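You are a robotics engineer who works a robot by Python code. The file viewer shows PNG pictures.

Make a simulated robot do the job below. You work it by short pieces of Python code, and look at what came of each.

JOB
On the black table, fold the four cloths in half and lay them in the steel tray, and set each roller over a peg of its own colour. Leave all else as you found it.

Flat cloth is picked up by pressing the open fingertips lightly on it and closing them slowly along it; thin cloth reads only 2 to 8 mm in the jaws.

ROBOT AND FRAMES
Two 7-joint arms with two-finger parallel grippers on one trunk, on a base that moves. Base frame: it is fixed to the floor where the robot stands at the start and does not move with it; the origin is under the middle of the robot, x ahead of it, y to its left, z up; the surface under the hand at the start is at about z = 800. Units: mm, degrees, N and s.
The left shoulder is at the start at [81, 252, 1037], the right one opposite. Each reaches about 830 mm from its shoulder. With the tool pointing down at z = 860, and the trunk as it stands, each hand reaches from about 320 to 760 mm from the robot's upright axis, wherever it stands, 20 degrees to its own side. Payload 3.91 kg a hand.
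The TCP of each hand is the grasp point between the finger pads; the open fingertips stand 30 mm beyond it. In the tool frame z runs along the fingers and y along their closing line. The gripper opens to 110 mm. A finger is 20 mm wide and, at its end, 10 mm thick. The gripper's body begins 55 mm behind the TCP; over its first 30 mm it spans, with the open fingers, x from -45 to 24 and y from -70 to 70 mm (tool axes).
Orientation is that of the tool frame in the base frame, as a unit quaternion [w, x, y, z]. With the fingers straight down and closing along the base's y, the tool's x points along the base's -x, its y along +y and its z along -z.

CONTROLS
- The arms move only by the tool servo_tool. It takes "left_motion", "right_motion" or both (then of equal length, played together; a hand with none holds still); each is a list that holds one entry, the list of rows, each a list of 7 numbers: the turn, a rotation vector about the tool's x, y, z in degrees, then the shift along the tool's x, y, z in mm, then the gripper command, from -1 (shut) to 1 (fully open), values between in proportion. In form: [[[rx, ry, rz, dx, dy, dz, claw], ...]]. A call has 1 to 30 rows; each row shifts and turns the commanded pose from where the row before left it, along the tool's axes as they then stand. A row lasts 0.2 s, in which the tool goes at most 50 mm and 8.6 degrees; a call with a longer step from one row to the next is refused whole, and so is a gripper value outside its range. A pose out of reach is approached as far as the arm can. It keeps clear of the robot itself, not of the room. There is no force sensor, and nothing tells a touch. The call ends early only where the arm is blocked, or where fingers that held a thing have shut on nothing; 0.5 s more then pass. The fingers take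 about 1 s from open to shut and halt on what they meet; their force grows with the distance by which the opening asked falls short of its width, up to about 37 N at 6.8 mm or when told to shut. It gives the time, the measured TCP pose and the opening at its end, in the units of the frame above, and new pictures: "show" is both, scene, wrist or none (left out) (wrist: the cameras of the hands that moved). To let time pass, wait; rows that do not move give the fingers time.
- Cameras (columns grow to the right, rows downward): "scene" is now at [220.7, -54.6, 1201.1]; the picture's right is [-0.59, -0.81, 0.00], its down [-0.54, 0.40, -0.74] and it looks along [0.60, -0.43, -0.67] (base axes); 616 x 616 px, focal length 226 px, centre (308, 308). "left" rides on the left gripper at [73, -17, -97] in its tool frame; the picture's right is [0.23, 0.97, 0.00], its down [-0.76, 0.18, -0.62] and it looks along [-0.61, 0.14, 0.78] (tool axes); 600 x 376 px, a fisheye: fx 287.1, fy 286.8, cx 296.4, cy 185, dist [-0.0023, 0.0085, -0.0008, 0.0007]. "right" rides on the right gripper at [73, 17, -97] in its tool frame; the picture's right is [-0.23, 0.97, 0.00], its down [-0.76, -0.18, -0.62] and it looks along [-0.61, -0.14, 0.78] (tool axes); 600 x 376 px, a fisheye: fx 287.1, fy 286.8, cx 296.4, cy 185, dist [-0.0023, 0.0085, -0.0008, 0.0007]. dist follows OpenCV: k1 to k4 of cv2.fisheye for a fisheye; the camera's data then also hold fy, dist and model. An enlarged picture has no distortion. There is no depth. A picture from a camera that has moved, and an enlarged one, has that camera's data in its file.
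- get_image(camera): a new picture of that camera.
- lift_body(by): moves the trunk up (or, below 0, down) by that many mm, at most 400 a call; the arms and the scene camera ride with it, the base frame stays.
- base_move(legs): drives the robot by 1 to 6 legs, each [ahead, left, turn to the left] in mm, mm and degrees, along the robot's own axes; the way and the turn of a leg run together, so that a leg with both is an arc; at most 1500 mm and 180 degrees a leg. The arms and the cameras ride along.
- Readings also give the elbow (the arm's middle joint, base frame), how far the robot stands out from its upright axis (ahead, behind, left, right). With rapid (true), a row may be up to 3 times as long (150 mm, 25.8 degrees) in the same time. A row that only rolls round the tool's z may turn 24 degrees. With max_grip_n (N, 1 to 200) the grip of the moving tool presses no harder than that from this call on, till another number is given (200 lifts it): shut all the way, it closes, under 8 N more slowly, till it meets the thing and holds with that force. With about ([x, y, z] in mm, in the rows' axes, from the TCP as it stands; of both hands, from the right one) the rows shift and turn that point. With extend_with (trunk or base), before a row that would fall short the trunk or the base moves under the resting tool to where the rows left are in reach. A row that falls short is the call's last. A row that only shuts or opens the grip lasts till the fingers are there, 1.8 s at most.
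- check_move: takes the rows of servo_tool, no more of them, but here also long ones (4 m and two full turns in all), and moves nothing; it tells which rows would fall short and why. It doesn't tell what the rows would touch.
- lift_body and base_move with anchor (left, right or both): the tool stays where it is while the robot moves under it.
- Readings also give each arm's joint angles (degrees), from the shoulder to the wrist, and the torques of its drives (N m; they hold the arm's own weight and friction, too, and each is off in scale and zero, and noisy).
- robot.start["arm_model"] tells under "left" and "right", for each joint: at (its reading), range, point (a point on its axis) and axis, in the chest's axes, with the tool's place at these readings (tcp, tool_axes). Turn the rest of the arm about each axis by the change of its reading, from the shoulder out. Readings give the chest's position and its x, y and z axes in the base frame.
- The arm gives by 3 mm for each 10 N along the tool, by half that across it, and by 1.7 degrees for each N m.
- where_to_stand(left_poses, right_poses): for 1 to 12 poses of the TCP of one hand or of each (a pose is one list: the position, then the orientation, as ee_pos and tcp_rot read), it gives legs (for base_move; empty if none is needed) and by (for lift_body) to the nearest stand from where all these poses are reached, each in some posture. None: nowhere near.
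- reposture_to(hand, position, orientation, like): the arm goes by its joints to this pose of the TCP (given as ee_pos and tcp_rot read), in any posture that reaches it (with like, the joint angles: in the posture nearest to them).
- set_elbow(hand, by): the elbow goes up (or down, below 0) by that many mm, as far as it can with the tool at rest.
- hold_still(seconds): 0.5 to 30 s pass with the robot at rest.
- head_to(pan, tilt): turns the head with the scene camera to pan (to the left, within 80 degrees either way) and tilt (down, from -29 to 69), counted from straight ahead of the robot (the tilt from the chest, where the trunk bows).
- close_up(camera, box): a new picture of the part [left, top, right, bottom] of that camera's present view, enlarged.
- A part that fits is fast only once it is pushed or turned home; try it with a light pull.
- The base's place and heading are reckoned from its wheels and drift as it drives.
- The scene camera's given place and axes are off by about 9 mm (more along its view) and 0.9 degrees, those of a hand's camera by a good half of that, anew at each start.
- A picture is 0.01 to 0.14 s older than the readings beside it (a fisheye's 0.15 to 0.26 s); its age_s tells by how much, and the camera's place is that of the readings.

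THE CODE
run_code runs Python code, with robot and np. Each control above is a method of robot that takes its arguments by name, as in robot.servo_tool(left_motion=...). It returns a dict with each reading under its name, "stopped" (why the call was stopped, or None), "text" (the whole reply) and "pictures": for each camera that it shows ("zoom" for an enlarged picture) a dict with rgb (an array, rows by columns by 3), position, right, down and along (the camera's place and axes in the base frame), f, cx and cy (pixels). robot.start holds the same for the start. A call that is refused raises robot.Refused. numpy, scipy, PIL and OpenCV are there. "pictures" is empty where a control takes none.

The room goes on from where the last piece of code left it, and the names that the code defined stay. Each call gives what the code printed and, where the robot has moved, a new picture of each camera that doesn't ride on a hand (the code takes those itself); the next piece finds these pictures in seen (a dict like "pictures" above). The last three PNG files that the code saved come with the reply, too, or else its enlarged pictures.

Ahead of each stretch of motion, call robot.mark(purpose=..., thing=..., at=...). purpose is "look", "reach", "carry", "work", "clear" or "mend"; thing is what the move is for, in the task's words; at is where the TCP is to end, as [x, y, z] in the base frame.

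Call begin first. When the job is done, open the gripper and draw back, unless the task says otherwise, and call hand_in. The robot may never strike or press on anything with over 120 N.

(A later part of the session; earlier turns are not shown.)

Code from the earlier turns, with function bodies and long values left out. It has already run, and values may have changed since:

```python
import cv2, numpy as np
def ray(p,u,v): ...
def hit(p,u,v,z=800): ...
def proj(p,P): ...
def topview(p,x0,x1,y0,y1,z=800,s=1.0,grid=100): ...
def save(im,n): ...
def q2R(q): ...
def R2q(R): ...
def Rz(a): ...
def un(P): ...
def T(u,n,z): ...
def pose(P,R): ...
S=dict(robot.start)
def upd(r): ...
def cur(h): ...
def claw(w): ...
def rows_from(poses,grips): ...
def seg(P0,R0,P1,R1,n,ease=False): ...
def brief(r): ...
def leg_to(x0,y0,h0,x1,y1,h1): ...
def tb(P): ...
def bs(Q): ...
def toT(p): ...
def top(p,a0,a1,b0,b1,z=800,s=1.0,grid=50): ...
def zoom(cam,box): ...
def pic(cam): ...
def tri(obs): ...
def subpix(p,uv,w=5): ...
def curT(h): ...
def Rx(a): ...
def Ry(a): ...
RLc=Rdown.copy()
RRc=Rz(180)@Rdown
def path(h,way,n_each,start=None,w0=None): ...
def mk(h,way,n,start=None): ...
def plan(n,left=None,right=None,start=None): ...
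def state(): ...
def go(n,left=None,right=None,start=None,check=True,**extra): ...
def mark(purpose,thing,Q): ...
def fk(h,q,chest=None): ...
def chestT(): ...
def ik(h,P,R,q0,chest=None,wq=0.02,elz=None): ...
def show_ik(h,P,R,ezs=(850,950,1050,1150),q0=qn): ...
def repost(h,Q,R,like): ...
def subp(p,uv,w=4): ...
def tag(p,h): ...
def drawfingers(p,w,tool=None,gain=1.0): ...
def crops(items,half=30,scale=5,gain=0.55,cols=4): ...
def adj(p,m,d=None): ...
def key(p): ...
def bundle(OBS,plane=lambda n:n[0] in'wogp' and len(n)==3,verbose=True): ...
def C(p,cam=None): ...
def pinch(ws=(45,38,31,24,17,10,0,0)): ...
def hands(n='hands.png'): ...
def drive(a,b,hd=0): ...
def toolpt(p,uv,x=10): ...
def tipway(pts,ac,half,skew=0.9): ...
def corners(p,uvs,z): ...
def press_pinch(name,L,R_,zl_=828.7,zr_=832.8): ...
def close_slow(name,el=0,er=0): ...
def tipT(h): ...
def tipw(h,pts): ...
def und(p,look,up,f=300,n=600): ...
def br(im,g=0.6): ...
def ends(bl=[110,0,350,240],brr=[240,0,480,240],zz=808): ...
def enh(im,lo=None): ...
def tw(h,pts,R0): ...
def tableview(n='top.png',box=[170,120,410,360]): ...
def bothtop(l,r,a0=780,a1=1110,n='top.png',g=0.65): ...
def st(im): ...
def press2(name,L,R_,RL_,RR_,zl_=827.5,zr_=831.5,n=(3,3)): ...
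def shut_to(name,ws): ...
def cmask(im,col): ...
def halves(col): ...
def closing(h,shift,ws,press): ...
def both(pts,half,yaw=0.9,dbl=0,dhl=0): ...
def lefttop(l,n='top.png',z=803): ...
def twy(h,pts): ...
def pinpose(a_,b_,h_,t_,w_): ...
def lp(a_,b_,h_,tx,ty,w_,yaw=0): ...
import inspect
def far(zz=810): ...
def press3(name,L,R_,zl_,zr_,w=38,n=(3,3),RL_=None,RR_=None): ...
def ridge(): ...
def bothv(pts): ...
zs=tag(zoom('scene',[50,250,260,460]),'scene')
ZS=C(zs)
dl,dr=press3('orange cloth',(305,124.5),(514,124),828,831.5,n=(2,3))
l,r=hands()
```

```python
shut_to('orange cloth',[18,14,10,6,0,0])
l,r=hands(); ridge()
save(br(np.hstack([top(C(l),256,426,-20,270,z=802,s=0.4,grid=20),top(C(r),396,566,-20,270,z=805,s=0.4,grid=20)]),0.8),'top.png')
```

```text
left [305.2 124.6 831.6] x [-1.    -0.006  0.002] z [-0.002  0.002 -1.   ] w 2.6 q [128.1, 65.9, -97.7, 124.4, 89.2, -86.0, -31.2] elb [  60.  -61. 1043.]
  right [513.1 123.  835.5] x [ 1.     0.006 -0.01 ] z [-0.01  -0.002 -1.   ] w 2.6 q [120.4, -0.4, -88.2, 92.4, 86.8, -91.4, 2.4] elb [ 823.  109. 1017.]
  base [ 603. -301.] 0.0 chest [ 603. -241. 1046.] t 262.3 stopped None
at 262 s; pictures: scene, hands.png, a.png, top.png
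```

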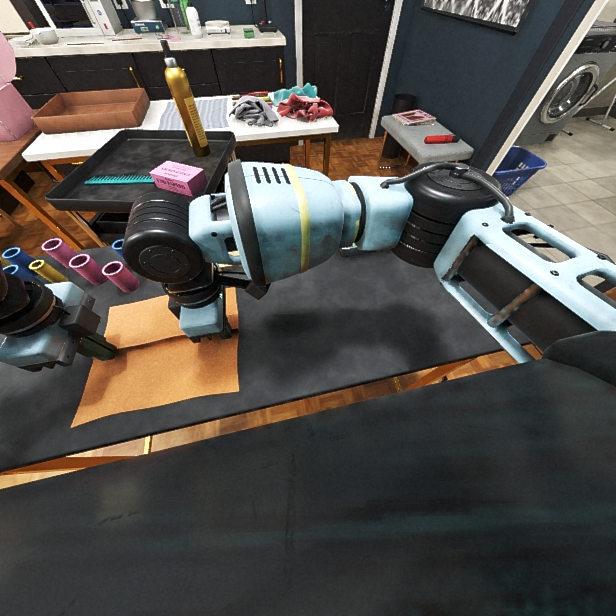

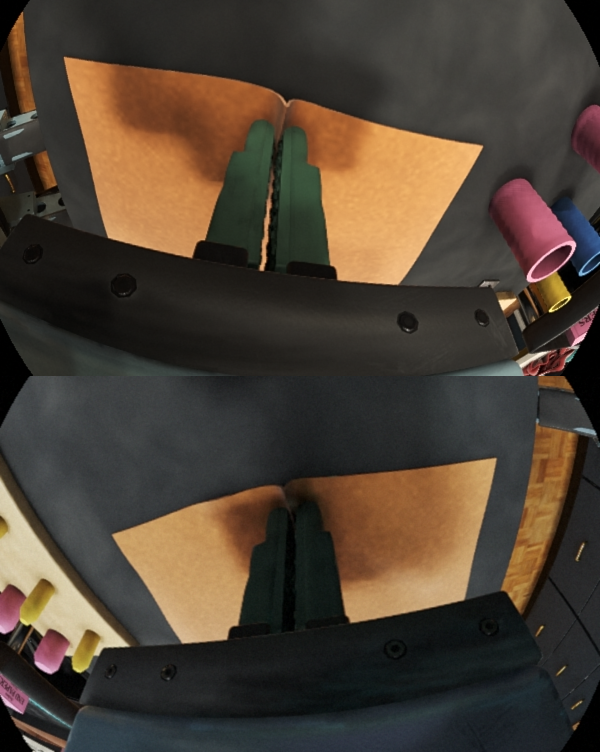

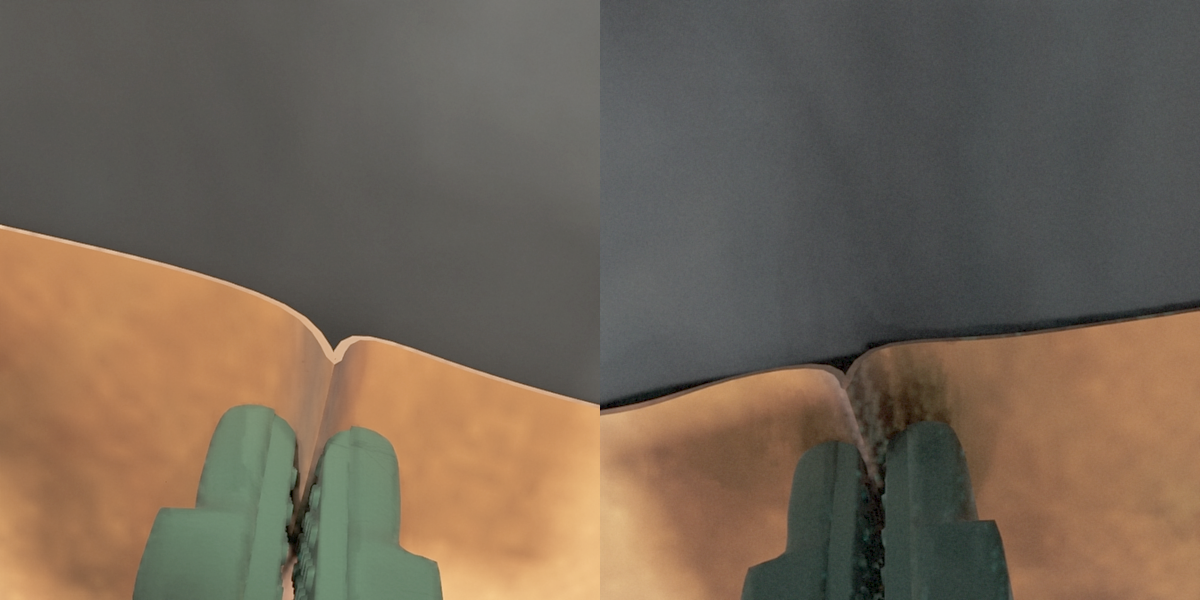

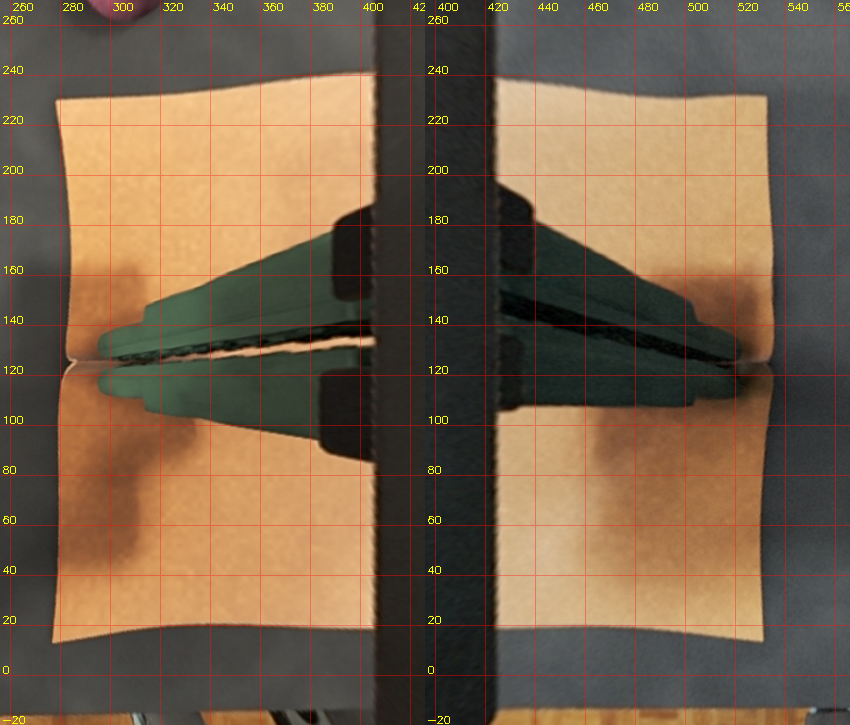

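```python
mark('carry','orange cloth',(928,310,855))
w=bothv([(409,124,20,0,0,104,0),(409,124,70,0,0,104,0),(417,127,125,0,0,104,0),(500,160,155,4,0,104,0.3),(625,215,160,12,0,104,0.6)])
go([2,2,3,3,5],**w)
print(S['left'] if 'left' in S else '')
```

```text
left [520.5 207.7 987.6] x [-1.    -0.006  0.   ] z [-0.002  0.201 -0.98 ] w 2.2 q [143.1, 26.4, -89.8, 102.1, 97.4, -92.1, -13.8] elb [ 230.   70. 1138.]
  right [729.3 210.9 991.1] x [1.    0.005 0.003] z [ 0.002  0.206 -0.979] w 2.6 q [135.6, 32.4, -80.0, 104.9, 92.5, -99.8, -17.7] elb [1008.   66. 1101.]
  base [ 603. -301.] 0.0 chest [ 604. -240. 1046.] t 265.8 stopped None
at 266 s; pictures: scene
```

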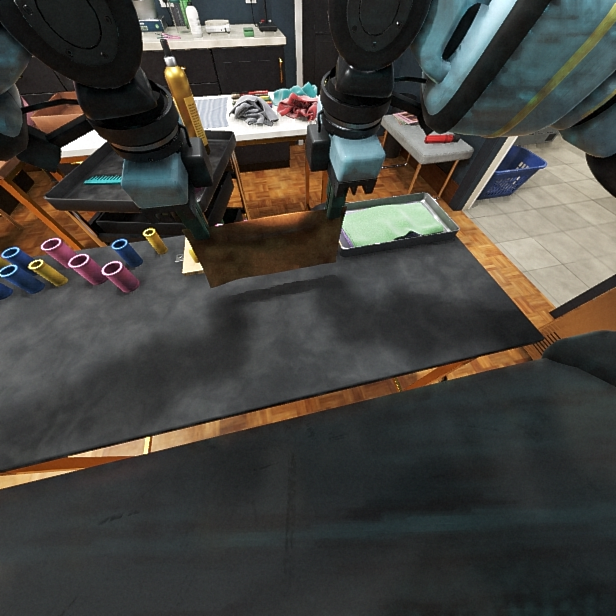

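```python
drive(877,-303)
l,r=hands()
zl=tag(zoom('left',[210,10,350,150]),'left'); zr=tag(zoom('right',[230,20,370,160]),'right'); zs=tag(zoom('scene',[160,150,360,350]),'scene')
save(br(np.hstack([zl['rgb'],zr['rgb']]),0.55),'a.png'); save(br(zs['rgb'],0.6),'b.png')
save(br(np.hstack([top(C(l),750,1100,240,460,z=832,s=0.6,grid=20),top(C(r),750,1100,240,460,z=834,s=0.6,grid=20)]),0.8),'top.png')
```

```text
left [788.1 208.7 987.1] x [-1.    -0.006 -0.002] z [ 0.     0.201 -0.98 ] w 2.2 q [143.0, 26.4, -89.9, 102.0, 97.5, -92.0, -13.9] elb [ 498.   71. 1138.]
  right [996.6 210.8 990.7] x [1.    0.003 0.005] z [ 0.004  0.204 -0.979] w 2.6 q [135.5, 32.3, -80.0, 104.9, 92.4, -99.9, -17.6] elb [1276.   67. 1101.]
  base [ 866.5 -301.8] 0.0 chest [ 871. -240. 1047.] t 271.0 stopped None
at 271 s; pictures: scene, a.png, b.png, top.png
```

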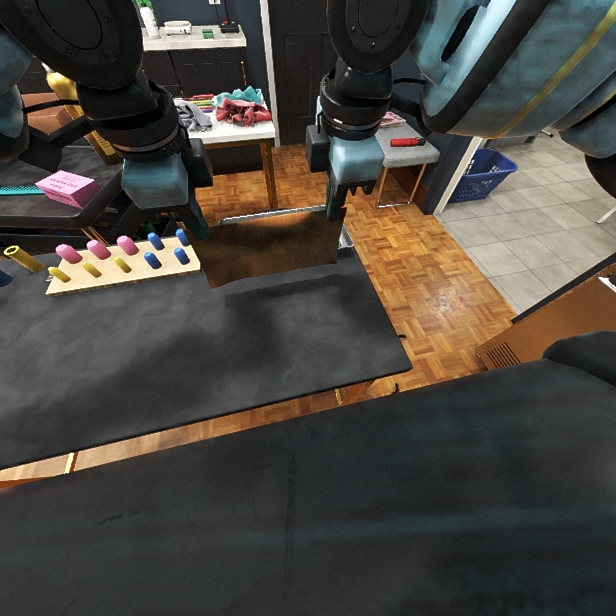

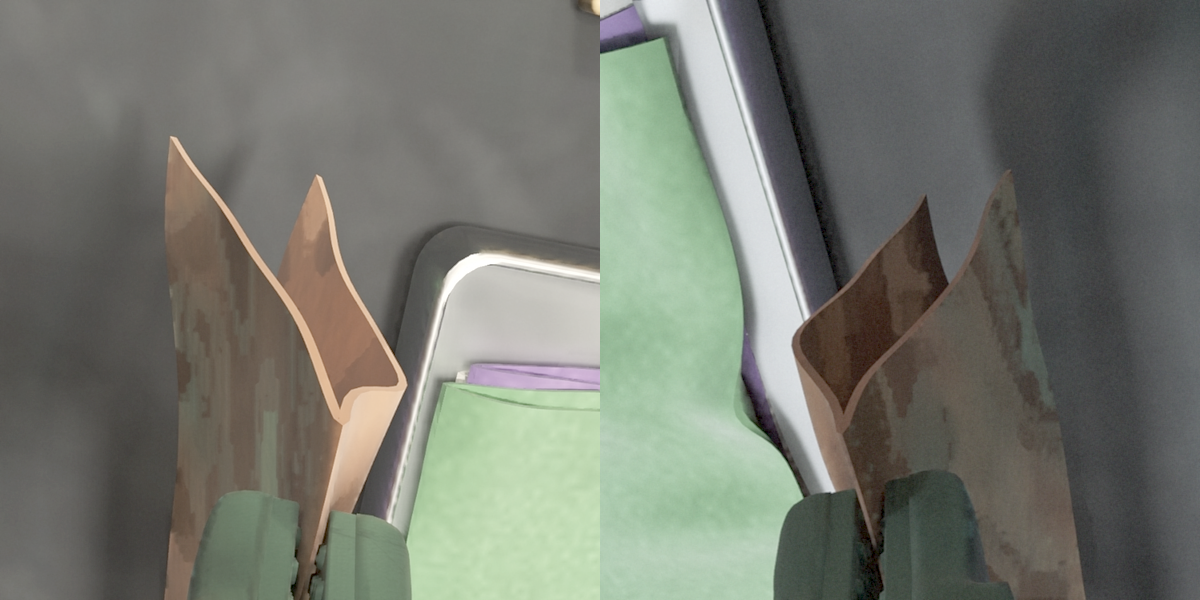

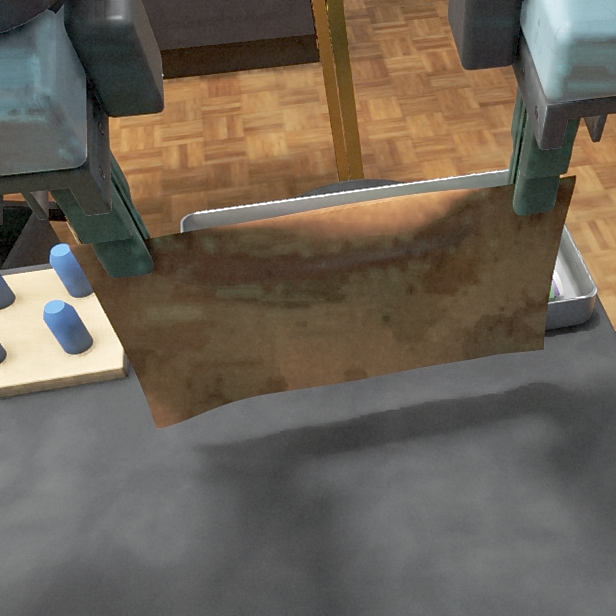

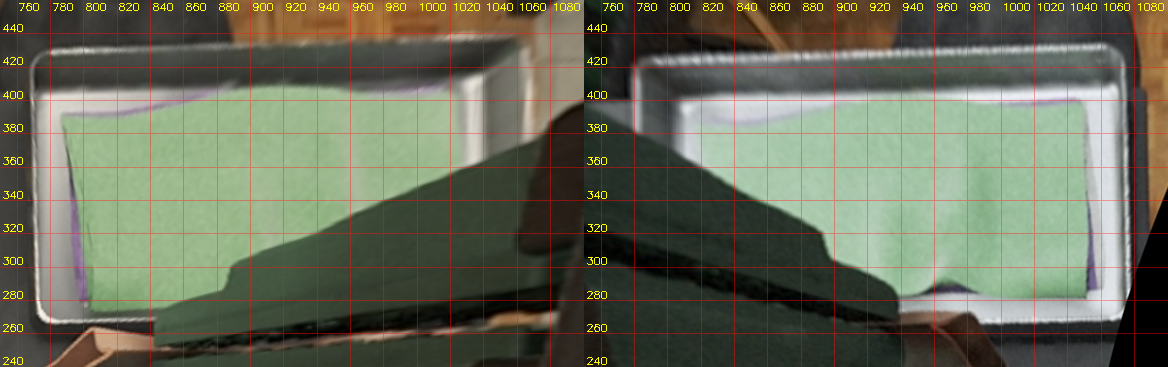

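```python
ZL,ZR,ZS=C(zl),C(zr),C(zs)
X,e=tri([(ZL,(173,137)),(ZS,(160,428))]); print('L near',X.round(1),e)
Xa,e=tri([(ZL,(340,422)),(ZS,(72,247))]); print('L apex',Xa.round(1),e)
Y,e=tri([(ZR,(410,170)),(ZS,(543,350))]); print('R near',Y.round(1),e)
Ya,e=tri([(ZR,(243,430)),(ZS,(576,175))]); print('R apex',Ya.round(1),e)
print(tipT('left'),tipT('right'))
```

```text
L near [763.4 202.5 840. ] [1.6, 1.6]
L apex [765.7 214.7 964.9] [1.3, 1.3]
R near [1013.3  211.3  847.5] [1.5, 1.5]
R apex [1017.4  216.3  969.4] [0.8, 0.8]
[788.11764304 214.75574928 957.71423254] [996.75120728 216.92696351 961.33224263]
at 271 s; pictures: none, as the robot has not moved
```

```python
ac=927; half=104.5
w=both([(905,270,160,15,0),(922,355,160,21,0),(ac,452,152,27,0),(ac,448,124,27,0),(ac,418,114,26,0),(ac,385,102,25,0),(ac,356,85,25,0),(ac,335,67,25,0),(ac,320,48,25,0),(ac,310,35,25,0)],half)
go([2,3,4,2,2,2,2,2,2,1],**w)
l,r=hands(); far(816);
```

```text
left [823.2 295.3 863.3] x [-1.    -0.016 -0.001] z [-0.006  0.424 -0.905] w 2.2 q [131.9, 18.7, -100.7, 93.4, 72.4, -75.6, -10.7] elb [ 541.  100. 1077.]
  right [1032.2  299.3  865.9] x [1.    0.016 0.004] z [-0.003  0.423 -0.906] w 2.6 q [122.8, 36.7, -88.5, 101.7, 66.8, -80.5, -24.3] elb [1298.   61. 1033.]
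  base [ 866.9 -301.9] 0.0 chest [ 871. -239. 1047.] t 275.9 stopped None
at 276 s; pictures: scene, hands.png, a.png, top.png
```

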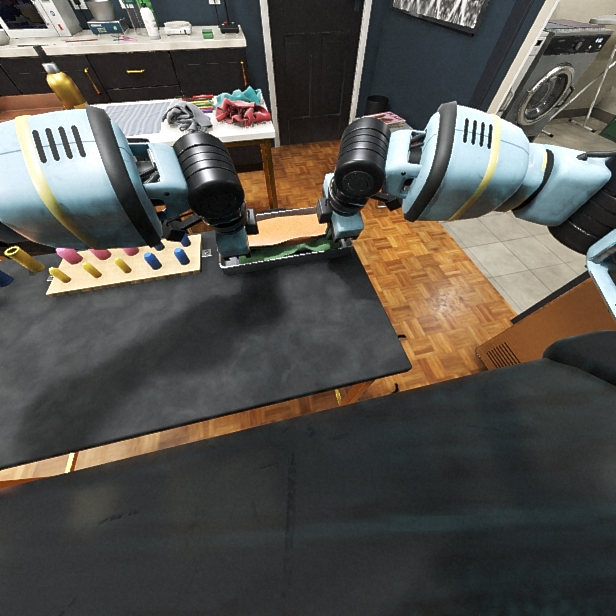

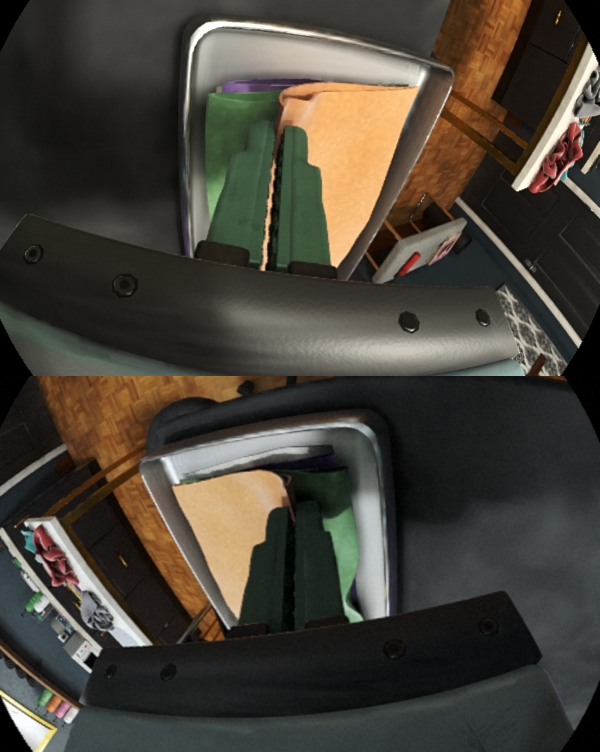

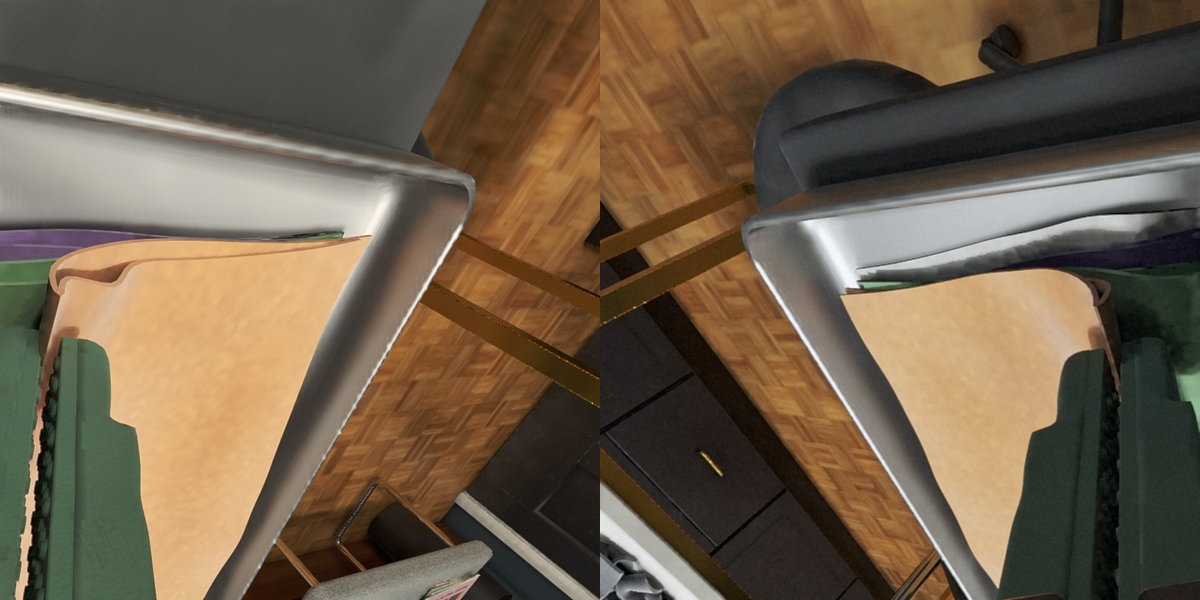

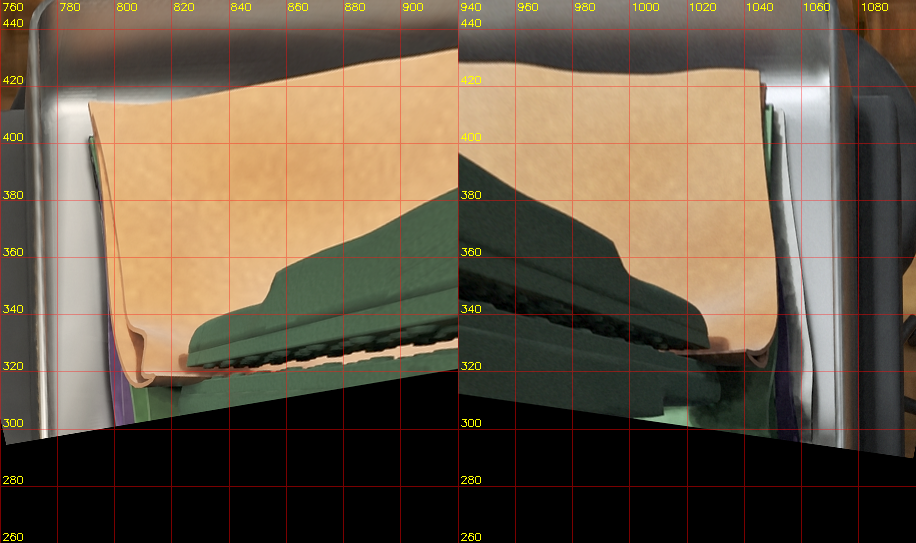

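```python
w=both([(ac,304,28,25,0),(ac,301,24,25,0)],half,dbl=2.5)
go([1,1],**w)
mark('clear','orange cloth',(ac,240,935))
w=both([(ac,300,24,25,13),(ac,295,34,25,13),(ac,284,60,25,14),(ac,255,105,20,30)],half,dbl=2.5)
go([2,2,2,2],**w)
l,r=hands(); far(816);
zs=tag(zoom('scene',[205,170,365,330]),'scene'); save(br(zs['rgb'],0.7),'b.png')
```

```text
left [822.8 289.1 851.4] x [-1.    -0.014 -0.001] z [-0.005  0.423 -0.906] w 2.2 q [130.9, 19.0, -101.3, 94.8, 71.1, -75.2, -9.2] elb [ 538.  100. 1071.]
  right [1031.9  289.8  855.3] x [ 1.     0.014 -0.005] z [-0.01   0.423 -0.906] w 2.6 q [121.6, 37.7, -88.8, 104.0, 65.5, -79.9, -22.5] elb [1304.   58. 1027.]
  base [ 866.8 -301.8] 0.0 chest [ 871. -239. 1047.] t 276.7 stopped None
  left [822.5 245.7 934.5] x [-1.    -0.015  0.005] z [-0.01   0.337 -0.942] w 30.4 q [139.2, 20.7, -95.3, 99.5, 84.7, -84.5, -10.0] elb [ 530.   88. 1118.]
  right [1031.9  246.4  937.3] x [1.    0.016 0.002] z [-0.004  0.344 -0.939] w 29.8 q [130.2, 38.9, -83.8, 108.9, 79.2, -90.8, -21.7] elb [1309.   53. 1069.]
  base [ 866.8 -301.8] 0.0 chest [ 872. -239. 1046.] t 278.8 stopped None
at 279 s; pictures: scene, a.png, top.png, b.png
```

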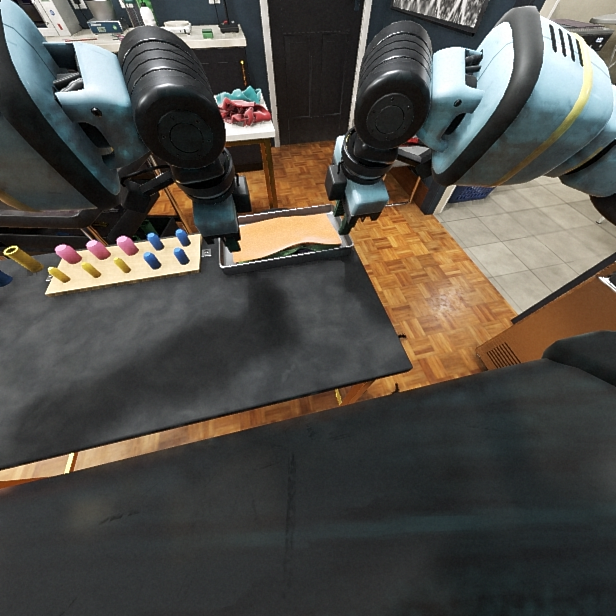

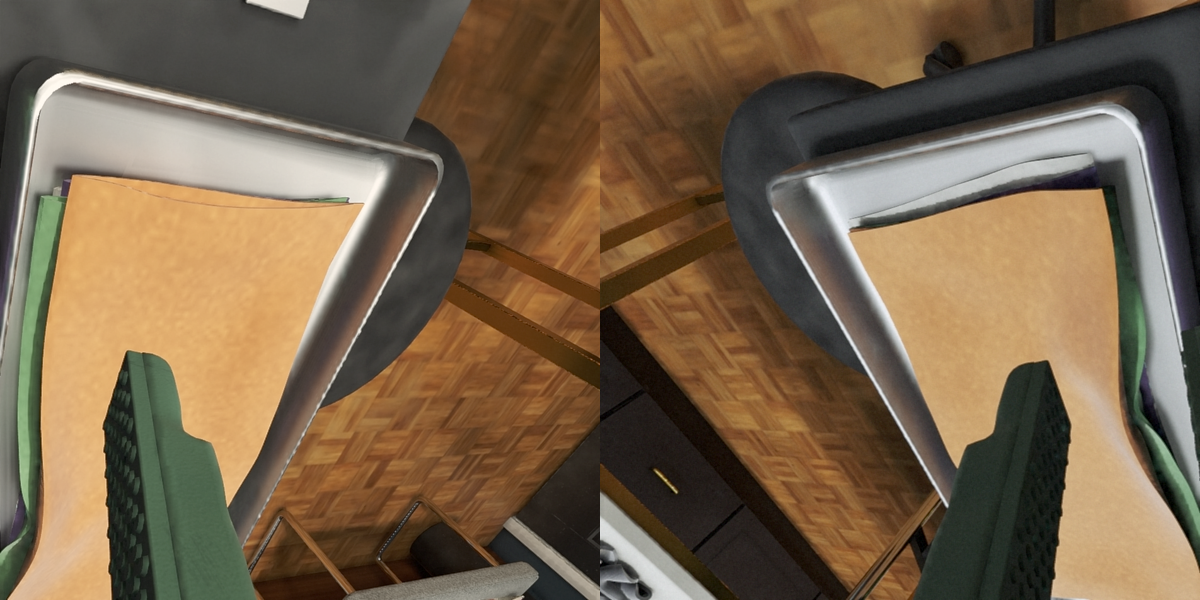

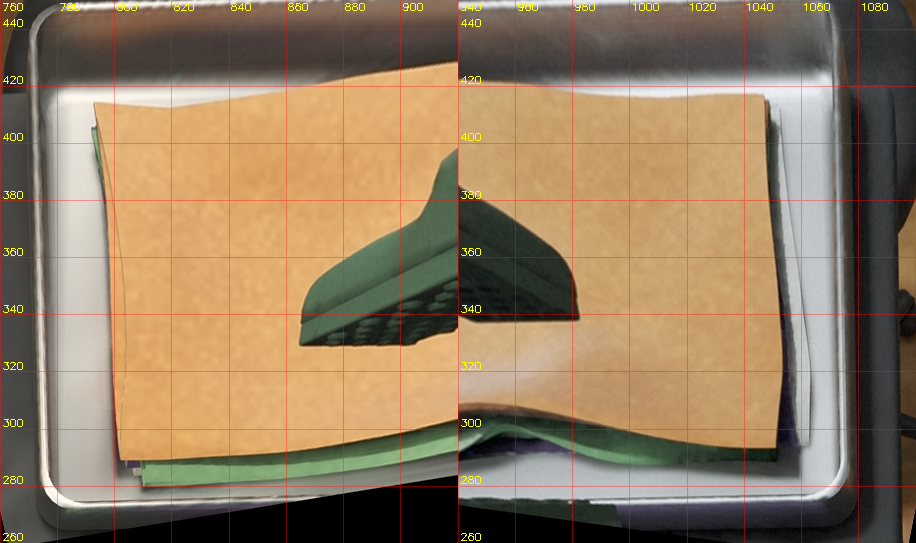

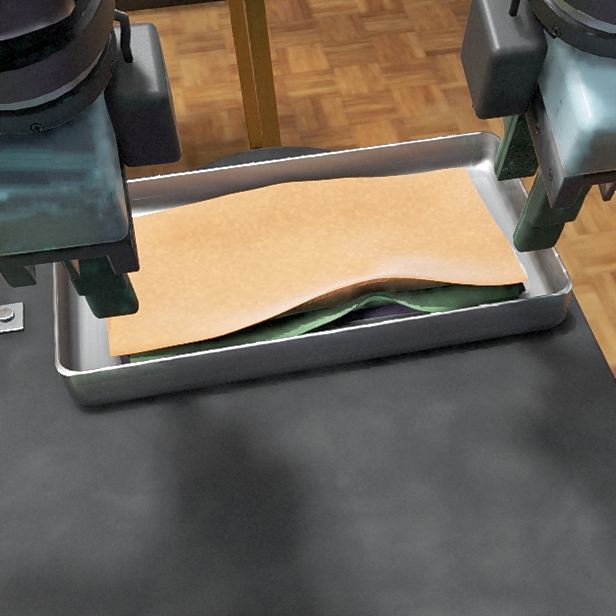

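```python
ZS=C(zs); zr=tag(zoom('right',[250,40,400,260]),'right'); ZR=C(zr); print(ZS['position'].round(0),ZR['position'].round(0))
ims=[np.hstack([top(ZS,860,1060,260,330,z=z,s=0.35,grid=20),top(ZR,860,1060,260,330,z=z+2,s=0.35,grid=20)]) for z in(822,832,842)]
save(br(np.vstack(ims),0.7),'top.png')
```

```text
[ 888.  -90. 1184.] [1104.  200. 1019.]
at 279 s; pictures: top.png
```

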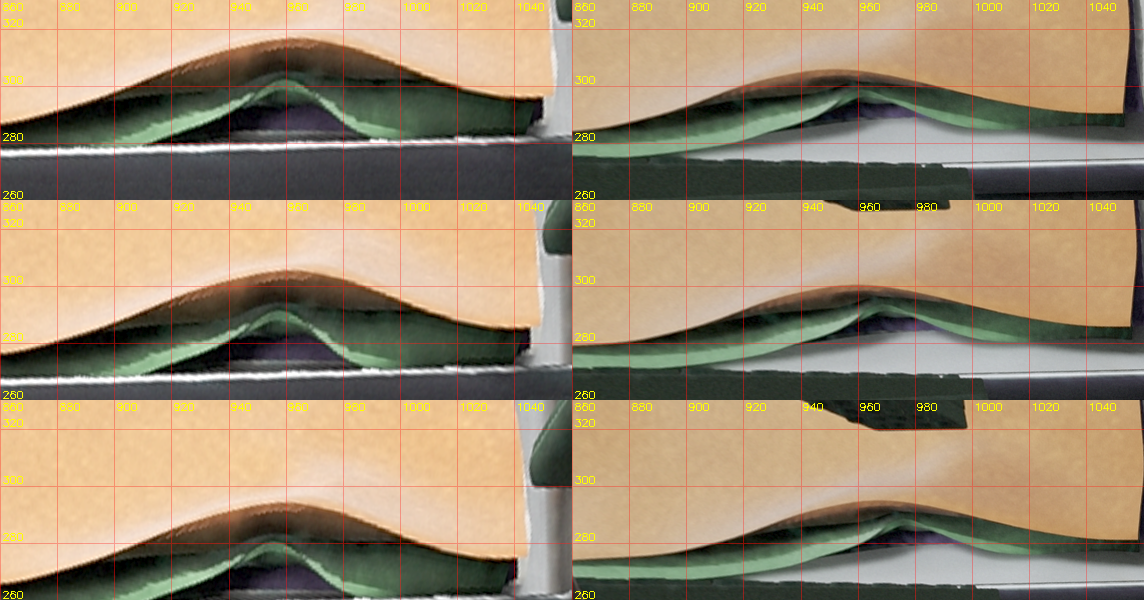

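```python
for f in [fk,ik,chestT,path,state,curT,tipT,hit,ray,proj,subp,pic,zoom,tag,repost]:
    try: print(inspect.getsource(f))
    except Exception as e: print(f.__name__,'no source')
am=robot.start['arm_model']['left']; print(am)
print({k:v for k,v in S.items()})
```

```text
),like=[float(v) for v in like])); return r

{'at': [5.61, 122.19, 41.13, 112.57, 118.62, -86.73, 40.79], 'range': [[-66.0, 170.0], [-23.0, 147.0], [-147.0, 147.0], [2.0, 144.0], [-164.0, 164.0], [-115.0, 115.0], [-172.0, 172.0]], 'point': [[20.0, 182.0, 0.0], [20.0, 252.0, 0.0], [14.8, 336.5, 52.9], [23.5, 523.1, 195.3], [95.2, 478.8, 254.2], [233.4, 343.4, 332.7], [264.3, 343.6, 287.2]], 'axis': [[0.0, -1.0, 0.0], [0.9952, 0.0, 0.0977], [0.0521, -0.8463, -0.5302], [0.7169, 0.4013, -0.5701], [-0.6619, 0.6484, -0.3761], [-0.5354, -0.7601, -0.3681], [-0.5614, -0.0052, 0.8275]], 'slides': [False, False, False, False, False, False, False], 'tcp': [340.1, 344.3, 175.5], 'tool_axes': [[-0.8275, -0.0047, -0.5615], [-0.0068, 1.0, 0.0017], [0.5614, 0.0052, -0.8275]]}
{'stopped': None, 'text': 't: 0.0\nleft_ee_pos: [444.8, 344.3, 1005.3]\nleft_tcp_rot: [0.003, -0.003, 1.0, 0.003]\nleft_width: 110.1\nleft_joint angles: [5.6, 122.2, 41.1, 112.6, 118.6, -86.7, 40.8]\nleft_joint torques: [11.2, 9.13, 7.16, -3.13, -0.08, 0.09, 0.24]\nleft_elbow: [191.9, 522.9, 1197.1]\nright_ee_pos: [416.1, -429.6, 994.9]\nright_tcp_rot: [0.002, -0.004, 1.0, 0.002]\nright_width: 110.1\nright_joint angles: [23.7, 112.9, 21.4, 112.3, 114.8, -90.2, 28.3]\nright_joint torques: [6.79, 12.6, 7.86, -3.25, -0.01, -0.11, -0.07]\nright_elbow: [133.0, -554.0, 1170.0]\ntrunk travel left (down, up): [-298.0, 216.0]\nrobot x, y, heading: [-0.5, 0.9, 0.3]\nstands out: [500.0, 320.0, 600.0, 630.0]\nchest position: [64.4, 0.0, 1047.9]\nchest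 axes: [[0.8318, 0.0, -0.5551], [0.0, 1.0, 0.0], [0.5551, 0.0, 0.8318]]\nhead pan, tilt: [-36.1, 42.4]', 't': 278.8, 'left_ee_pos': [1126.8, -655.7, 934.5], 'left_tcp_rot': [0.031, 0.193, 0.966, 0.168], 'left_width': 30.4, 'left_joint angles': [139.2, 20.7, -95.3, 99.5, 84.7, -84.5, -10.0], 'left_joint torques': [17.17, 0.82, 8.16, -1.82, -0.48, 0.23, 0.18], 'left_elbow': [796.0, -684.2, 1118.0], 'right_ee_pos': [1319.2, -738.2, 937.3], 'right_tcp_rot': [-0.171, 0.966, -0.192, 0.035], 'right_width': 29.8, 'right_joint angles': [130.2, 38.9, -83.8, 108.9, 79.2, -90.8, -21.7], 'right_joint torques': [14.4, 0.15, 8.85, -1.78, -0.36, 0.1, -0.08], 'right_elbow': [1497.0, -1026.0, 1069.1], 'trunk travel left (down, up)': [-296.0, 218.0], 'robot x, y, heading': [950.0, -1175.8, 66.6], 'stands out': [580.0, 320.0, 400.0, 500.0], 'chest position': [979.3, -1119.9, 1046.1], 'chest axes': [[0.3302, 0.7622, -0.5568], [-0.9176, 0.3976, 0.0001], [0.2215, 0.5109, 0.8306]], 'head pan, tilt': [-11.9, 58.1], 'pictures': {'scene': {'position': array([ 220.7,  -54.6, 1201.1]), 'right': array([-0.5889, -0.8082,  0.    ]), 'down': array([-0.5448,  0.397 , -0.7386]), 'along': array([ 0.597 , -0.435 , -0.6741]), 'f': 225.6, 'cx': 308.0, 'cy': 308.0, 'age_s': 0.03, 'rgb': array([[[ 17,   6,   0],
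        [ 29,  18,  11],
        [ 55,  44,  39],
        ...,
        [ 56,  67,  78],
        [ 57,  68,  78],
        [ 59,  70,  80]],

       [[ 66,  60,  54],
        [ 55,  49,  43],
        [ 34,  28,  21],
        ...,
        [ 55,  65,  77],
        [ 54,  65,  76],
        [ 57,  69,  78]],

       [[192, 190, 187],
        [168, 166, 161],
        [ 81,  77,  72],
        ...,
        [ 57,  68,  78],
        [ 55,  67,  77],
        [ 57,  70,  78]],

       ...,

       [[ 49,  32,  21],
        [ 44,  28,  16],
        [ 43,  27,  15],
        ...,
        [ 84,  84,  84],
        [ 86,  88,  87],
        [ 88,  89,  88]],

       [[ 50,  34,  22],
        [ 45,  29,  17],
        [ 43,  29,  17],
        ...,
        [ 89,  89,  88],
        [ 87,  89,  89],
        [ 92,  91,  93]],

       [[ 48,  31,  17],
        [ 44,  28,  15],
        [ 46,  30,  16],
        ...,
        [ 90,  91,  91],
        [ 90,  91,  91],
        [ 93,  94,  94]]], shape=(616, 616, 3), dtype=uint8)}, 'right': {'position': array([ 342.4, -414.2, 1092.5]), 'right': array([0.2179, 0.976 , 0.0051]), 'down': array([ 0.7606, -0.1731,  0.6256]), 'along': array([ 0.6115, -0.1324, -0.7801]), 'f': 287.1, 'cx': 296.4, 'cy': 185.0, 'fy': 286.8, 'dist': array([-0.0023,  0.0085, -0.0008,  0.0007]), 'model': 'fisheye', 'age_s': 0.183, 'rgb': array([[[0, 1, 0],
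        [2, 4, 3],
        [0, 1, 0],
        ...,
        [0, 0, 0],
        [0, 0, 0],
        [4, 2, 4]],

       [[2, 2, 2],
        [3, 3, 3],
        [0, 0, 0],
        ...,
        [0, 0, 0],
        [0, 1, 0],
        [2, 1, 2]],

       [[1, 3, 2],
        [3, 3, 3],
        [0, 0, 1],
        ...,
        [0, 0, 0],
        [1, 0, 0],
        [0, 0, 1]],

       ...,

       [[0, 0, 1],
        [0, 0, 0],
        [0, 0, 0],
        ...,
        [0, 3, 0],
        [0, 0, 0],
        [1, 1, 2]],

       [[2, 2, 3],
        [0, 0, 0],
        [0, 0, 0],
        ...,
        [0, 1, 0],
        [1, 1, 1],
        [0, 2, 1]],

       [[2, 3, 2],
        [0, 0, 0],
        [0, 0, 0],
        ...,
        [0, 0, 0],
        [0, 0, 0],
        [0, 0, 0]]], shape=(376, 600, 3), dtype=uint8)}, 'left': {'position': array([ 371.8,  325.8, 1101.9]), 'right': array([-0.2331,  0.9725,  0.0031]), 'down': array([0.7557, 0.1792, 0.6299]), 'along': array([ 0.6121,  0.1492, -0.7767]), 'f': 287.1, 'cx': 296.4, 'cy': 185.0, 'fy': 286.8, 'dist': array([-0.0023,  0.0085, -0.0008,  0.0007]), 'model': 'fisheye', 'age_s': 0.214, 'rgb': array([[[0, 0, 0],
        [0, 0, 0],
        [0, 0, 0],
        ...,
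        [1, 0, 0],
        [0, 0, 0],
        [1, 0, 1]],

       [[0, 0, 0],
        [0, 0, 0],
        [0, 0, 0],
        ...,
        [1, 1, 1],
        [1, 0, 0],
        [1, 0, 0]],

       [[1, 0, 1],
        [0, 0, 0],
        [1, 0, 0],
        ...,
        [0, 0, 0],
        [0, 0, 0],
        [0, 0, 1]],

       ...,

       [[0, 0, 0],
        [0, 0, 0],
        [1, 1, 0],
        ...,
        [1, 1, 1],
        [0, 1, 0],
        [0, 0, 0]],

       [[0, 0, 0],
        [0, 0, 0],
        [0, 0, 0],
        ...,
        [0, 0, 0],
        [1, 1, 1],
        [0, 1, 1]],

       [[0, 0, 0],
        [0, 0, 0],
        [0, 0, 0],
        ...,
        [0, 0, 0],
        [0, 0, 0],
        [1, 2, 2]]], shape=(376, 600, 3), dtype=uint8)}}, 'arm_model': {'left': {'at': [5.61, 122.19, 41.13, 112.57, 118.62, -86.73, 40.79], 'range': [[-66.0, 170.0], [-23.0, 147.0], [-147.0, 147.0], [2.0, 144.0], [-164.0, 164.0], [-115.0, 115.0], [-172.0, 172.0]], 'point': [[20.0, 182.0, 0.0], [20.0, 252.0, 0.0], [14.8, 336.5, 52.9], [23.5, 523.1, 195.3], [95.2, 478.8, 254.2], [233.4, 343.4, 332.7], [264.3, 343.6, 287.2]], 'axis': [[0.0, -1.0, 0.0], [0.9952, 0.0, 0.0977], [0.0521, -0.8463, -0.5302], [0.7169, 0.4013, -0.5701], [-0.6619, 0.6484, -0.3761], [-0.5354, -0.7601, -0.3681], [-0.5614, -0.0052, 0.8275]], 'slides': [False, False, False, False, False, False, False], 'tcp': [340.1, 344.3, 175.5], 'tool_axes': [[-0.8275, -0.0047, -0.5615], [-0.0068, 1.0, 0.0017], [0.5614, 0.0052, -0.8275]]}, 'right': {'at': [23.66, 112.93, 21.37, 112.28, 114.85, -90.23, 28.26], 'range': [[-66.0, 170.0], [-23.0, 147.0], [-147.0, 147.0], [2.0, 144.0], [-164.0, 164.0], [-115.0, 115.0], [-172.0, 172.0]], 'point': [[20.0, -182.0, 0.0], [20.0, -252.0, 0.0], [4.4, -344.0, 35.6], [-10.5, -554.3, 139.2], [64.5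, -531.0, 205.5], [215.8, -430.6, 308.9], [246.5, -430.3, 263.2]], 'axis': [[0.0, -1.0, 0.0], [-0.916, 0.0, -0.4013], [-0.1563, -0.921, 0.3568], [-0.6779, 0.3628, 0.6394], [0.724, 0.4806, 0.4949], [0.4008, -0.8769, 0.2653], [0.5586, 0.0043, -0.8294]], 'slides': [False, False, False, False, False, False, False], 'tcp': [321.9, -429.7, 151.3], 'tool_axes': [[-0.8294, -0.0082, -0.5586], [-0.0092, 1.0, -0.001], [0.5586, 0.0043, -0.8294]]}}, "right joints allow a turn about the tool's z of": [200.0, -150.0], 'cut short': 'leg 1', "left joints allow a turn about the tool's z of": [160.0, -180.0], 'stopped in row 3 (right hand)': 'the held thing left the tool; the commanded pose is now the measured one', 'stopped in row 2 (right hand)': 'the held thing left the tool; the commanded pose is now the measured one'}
at 279 s; pictures: none, as the robot has not moved
```

```python
def RK(tilt=30,yaw=0): return Rz(yaw)@Rx(tilt)@Rz(-90)@RLc
print(RK().round(2)); print(RK()@np.array([73,-17,-127]))
cp,cR=chestT(); x,y,hh=S['robot x, y, heading']; b0=tb([x,y,0])
rol=[(50,372),(163,320),(358,372),(58,313),(310,280)]; peg=[(448,385),(450,325),(692,385),(692,325)]
q0=np.array(S['left_joint angles']); 
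qq,e,el=ik('left',np.array([800,250,950.]),RK(),q0+np.array([0,0,0,0,0,0,0.])); print(qq.round(),e)
for (ba,bb) in[(480,-300),(520,-280),(560,-280),(560,-250)]:
    ch=(cp+np.array([ba-b0[0],bb-b0[1],0]),cR); print('base',ba,bb)
    for pts,zs_ in((rol,(858,930)),(peg,(870,930))):
        for a_,b_ in pts:
            o=[]
            for z in zs_:
                q,e,el=ik('left',np.array([a_,b_-8,z]),RK(30),qq,ch); o.append((q.round().astype(int).tolist(),round(e,1)))
            print('  ',a_,b_,o)
```

```text
[[-0.    1.    0.  ]
 [ 0.87  0.    0.5 ]
 [ 0.5   0.   -0.87]]
[-17.          -0.28014552 146.48522628]
[ 146.   25. -102.  108.   78.  -78.  -95.] 0.00598635894046512
base 480 -300
   50 372 [([134, 59, -107, 82, 83, -55, -153], np.float64(0.0)), ([139, 59, -103, 81, 86, -64, -156], np.float64(0.0))]
   163 320 [([139, 57, -112, 104, 72, -59, -126], np.float64(0.0)), ([144, 57, -107, 103, 79, -67, -131], np.float64(0.0))]
   358 372 [([135, 25, -108, 87, 72, -64, -111], np.float64(0.0)), ([140, 26, -104, 86, 78, -70, -116], np.float64(0.0))]
   58 313 [([138, 68, -111, 98, 77, -56, -145], np.float64(0.0)), ([144, 68, -105, 97, 82, -66, -148], np.float64(0.0))]
   310 280 [([139, 40, -111, 113, 66, -68, -100], np.float64(0.0)), ([145, 41, -106, 112, 75, -73, -106], np.float64(0.0))]
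   448 385 [([134, 11, -106, 74, 75, -66, -111], np.float64(0.0)), ([138, 11, -103, 73, 79, -71, -114], np.float64(0.0))]
   450 325 [([136, 15, -107, 91, 72, -70, -99], np.float64(0.0)), ([141, 16, -103, 90, 78, -74, -103], np.float64(0.0))]
   692 385 [([123, -22, -90, 39, 61, -66, -115], np.float64(30.0)), ([129, -22, -90, 39, 67, -68, -117], np.float64(30.2))]
   692 325 [([123, -22, -90, 48, 61, -75, -107], np.float64(14.4)), ([131, -22, -90, 47, 68, -77, -109], np.float64(15.0))]
base 520 -280
   50 372 [([134, 64, -107, 83, 85, -55, -158], np.float64(0.0)), ([140, 64, -103, 82, 87, -64, -161], np.float64(0.0))]
   163 320 [([140, 64, -112, 106, 72, -59, -131], np.float64(0.0)), ([145, 64, -107, 106, 79, -68, -136], np.float64(0.0))]
   358 372 [([136, 33, -109, 95, 71, -63, -111], np.float64(0.0)), ([142, 33, -105, 94, 78, -69, -116], np.float64(0.0))]
   58 313 [([139, 74, -110, 99, 79, -56, -151], np.float64(0.0)), ([144, 73, -105, 98, 84, -67, -154], np.float64(0.0))]
   310 280 [([140, 48, -112, 119, 65, -67, -103], np.float64(0.0)), ([146, 49, -106, 118, 75, -73, -108], np.float64(0.0))]
   448 385 [([135, 19, -107, 85, 73, -66, -108], np.float64(0.0)), ([140, 19, -104, 84, 78, -71, -112], np.float64(0.0))]
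   450 325 [([138, 23, -108, 100, 70, -70, -97], np.float64(0.0)), ([143, 23, -104, 99, 77, -74, -101], np.float64(0.0))]
   692 385 [([124, -22, -90, 39, 63, -73, -116], np.float64(7.6)), ([131, -22, -90, 38, 69, -76, -118], np.float64(8.4))]
   692 325 [([133, -19, -104, 55, 77, -73, -101], np.float64(0.0)), ([138, -19, -100, 54, 81, -77, -105], np.float64(0.0))]
base 560 -280
   50 372 [([132, 66, -105, 77, 88, -55, -167], np.float64(0.0)), ([139, 65, -101, 76, 90, -64, -168], np.float64(0.0))]
   163 320 [([139, 68, -112, 104, 74, -58, -139], np.float64(0.0)), ([145, 68, -106, 103, 81, -67, -143], np.float64(0.0))]
   358 372 [([137, 38, -110, 96, 71, -62, -115], np.float64(0.0)), ([142, 39, -105, 95, 78, -68, -120], np.float64(0.0))]
   58 313 [([138, 76, -109, 93, 83, -56, -159], np.float64(0.0)), ([144, 75, -104, 92, 86, -66, -162], np.float64(0.0))]
   310 280 [([140, 54, -112, 119, 65, -66, -108], np.float64(0.0)), ([147, 55, -107, 118, 75, -72, -114], np.float64(0.0))]
   448 385 [([136, 25, -108, 88, 73, -65, -110], np.float64(0.0)), ([141, 25, -104, 87, 78, -70, -114], np.float64(0.0))]
   450 325 [([138, 29, -108, 103, 69, -69, -100], np.float64(0.0)), ([143, 30, -105, 102, 76, -73, -104], np.float64(0.0))]
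   692 385 [([130, -17, -104, 45, 78, -70, -112], np.float64(0.0)), ([136, -17, -101, 44, 81, -74, -116], np.float64(0.0))]
   692 325 [([134, -11, -105, 67, 76, -73, -97], np.float64(0.0)), ([139, -11, -101, 66, 80, -77, -101], np.float64(0.0))]
base 560 -250
   50 372 [([135, 71, -107, 85, 86, -55, -163], np.float64(0.0)), ([141, 71, -103, 84, 88, -65, -165], np.float64(0.0))]
   163 320 [([140, 72, -112, 110, 72, -59, -136], np.float64(0.0)), ([146, 72, -106, 109, 79, -69, -140], np.float64(0.0))]
   358 372 [([138, 41, -111, 104, 69, -64, -110], np.float64(0.0)), ([144, 42, -106, 103, 77, -70, -115], np.float64(0.0))]
   58 313 [([139, 81, -110, 100, 81, -57, -158], np.float64(0.0)), ([145, 80, -104, 99, 85, -68, -160], np.float64(0.0))]
   310 280 [([141, 57, -113, 125, 63, -68, -105], np.float64(0.0)), ([148, 58, -107, 124, 75, -74, -111], np.float64(0.0))]
   448 385 [([137, 27, -108, 96, 71, -67, -105], np.float64(0.0)), ([142, 28, -105, 95, 77, -71, -109], np.float64(0.0))]
   450 325 [([139, 31, -108, 110, 68, -71, -95], np.float64(0.0)), ([145, 31, -105, 109, 76, -75, -99], np.float64(0.0))]
   692 385 [([132, -13, -104, 57, 77, -72, -104], np.float64(0.0)), ([138, -13, -101, 56, 81, -76, -108], np.float64(0.0))]
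   692 325 [([135, -10, -104, 75, 75, -75, -91], np.float64(0.0)), ([141, -9, -101, 74, 80, -78, -95], np.float64(0.0))]
at 279 s; pictures: none, as the robot has not moved
```

```python
mark('reach','pink roller',(310,270,930))
drive(540,-258)
r=upd(robot.head_to(pan=15,tilt=52))
sc=tag(pic('scene'),'scene'); SC=C(sc)
print([proj(SC,p).round() for p in [(20,400,865),(20,280,802),(380,400,865),(380,260,802),(420,400,860),(730,290,802),(730,420,860)]])
```

```text
left [489.1 289.9 933.9] x [-1.    -0.023  0.005] z [-0.013  0.336 -0.942] w 30.4 q [139.1, 20.7, -95.4, 99.5, 84.6, -84.4, -10.0] elb [ 198.  130. 1117.]
  right [698.1 291.8 937.4] x [1.    0.024 0.001] z [-0.007  0.343 -0.939] w 29.8 q [130.2, 38.9, -83.8, 108.9, 79.2, -90.8, -21.6] elb [ 978.  101. 1069.]
  base [ 542.3 -261.7] 0.2 chest [ 542. -195. 1046.] t 282.6 stopped None
[array([169., 222.]), array([150., 269.]), array([298., 244.]), array([281., 303.]), array([314., 248.]), array([444., 327.]), array([451., 266.])]
at 284 s; pictures: scene
```

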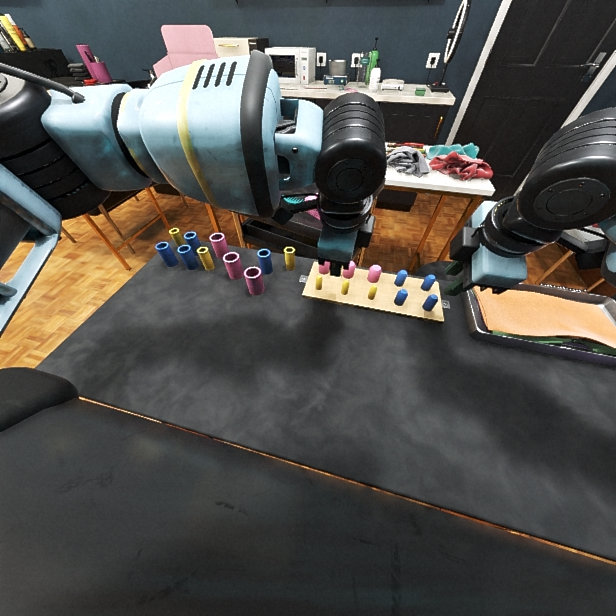

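```python
zA=tag(zoom('scene',[150,185,305,340]),'scene'); zB=tag(zoom('scene',[295,215,455,375]),'scene')
save(zA['rgb'],'a.png'); save(zB['rgb'],'b.png'); l,r=hands()
```

```text
at 284 s; pictures: a.png, b.png, hands.png
```

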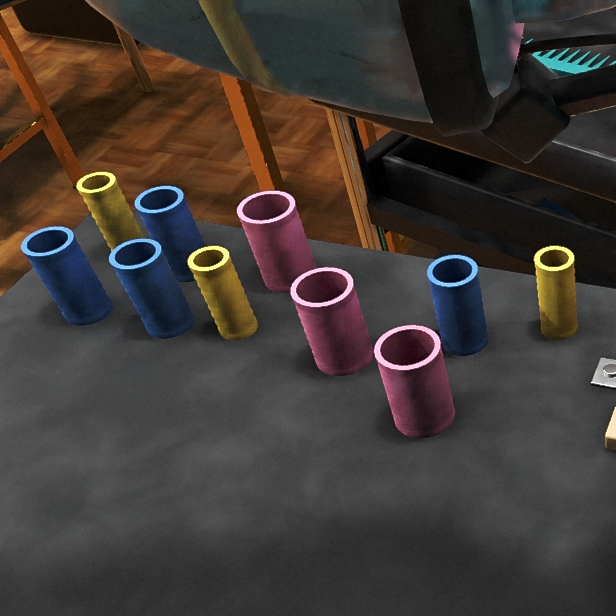

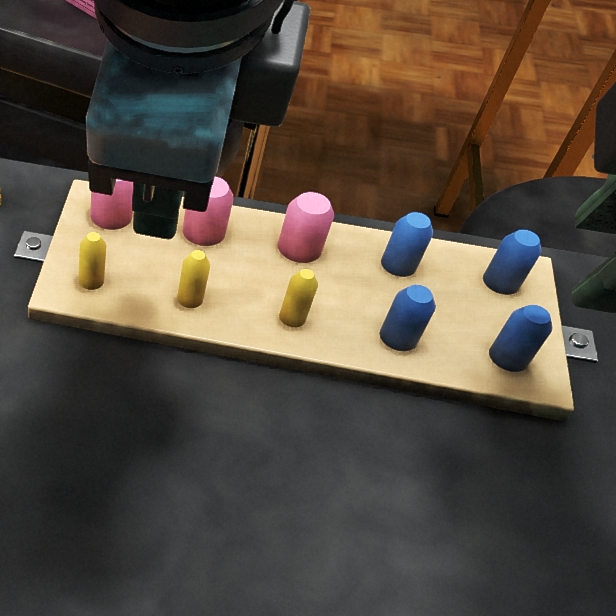

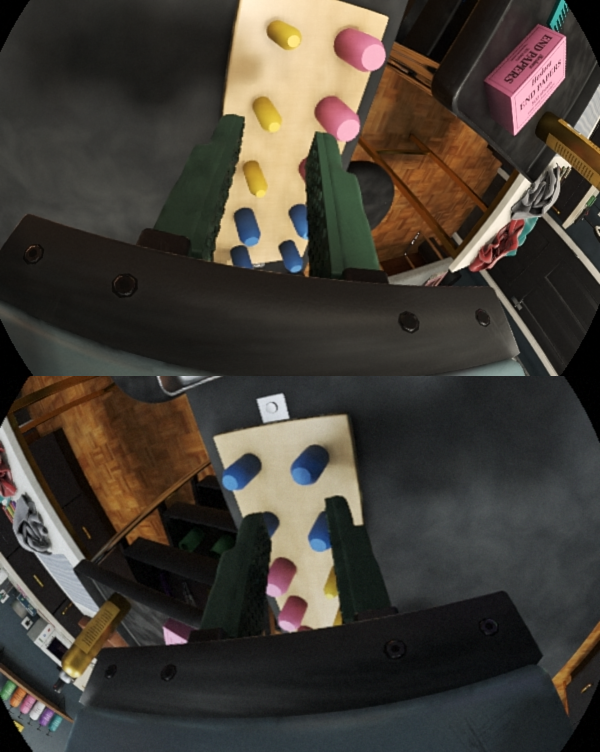

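```python
zl=tag(zoom('left',[210,0,410,200]),'left'); zr=tag(zoom('right',[195,30,375,210]),'right')
save(np.hstack([zl['rgb'],zr['rgb']]),'a.png')
def circ(c,r,z,n=48):
    t=np.linspace(0,2*np.pi,n); return np.stack([c[0]+r*np.cos(t),c[1]+r*np.sin(t),np.full(n,z)],1)
def drawc(im,p,c,r,z,col=(0,255,0)):
    uv=proj(p,circ(c,r,z)); 
    if np.isfinite(uv).all(): cv2.polylines(im,[np.round(uv*16).astype(np.int32)],False,col,1,cv2.LINE_AA,4)
ZA=C(zA); ZB=C(zB)
tops={'Y1':(96,182),'B2':(160,200),'P1':(268,208),'B1':(48,241),'B3':(135,254),'Y2':(209,258),'P2':(322,287),'P3':(408,348),'B4':(453,271),'Y3':(555,258)}
bots={'B1':(88,309),'B3':(170,321),'Y2':(238,326),'P2':(343,355),'P3':(425,414),'B4':(463,339),'Y3':(559,326)}
for k,uv in bots.items():
    B=hit(ZA,*uv,802); d=ray(ZA,*tops[k]); o=ZA['position']; t=((B-o)[:2]@d[:2])/(d[:2]@d[:2]); print(k,B.round(1),(o+t*d).round(1))
```

```text
B1 [ 59.  314.8 802. ] [ 59.1 314.9 855.3]
B3 [117.8 318.9 802. ] [117.5 318.5 854.9]
Y2 [163.  326.5 802. ] [163.1 326.7 855.4]
P2 [241.1 319.9 802. ] [241.5 320.2 855.4]
P3 [311.4 286.3 802. ] [311.1 286.1 854.7]
B4 [308.3 354.4 802. ] [309.5 355.  855.4]
Y3 [363.8 383.1 802. ] [364.2 383.2 855.6]
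at 284 s; pictures: a.png
```

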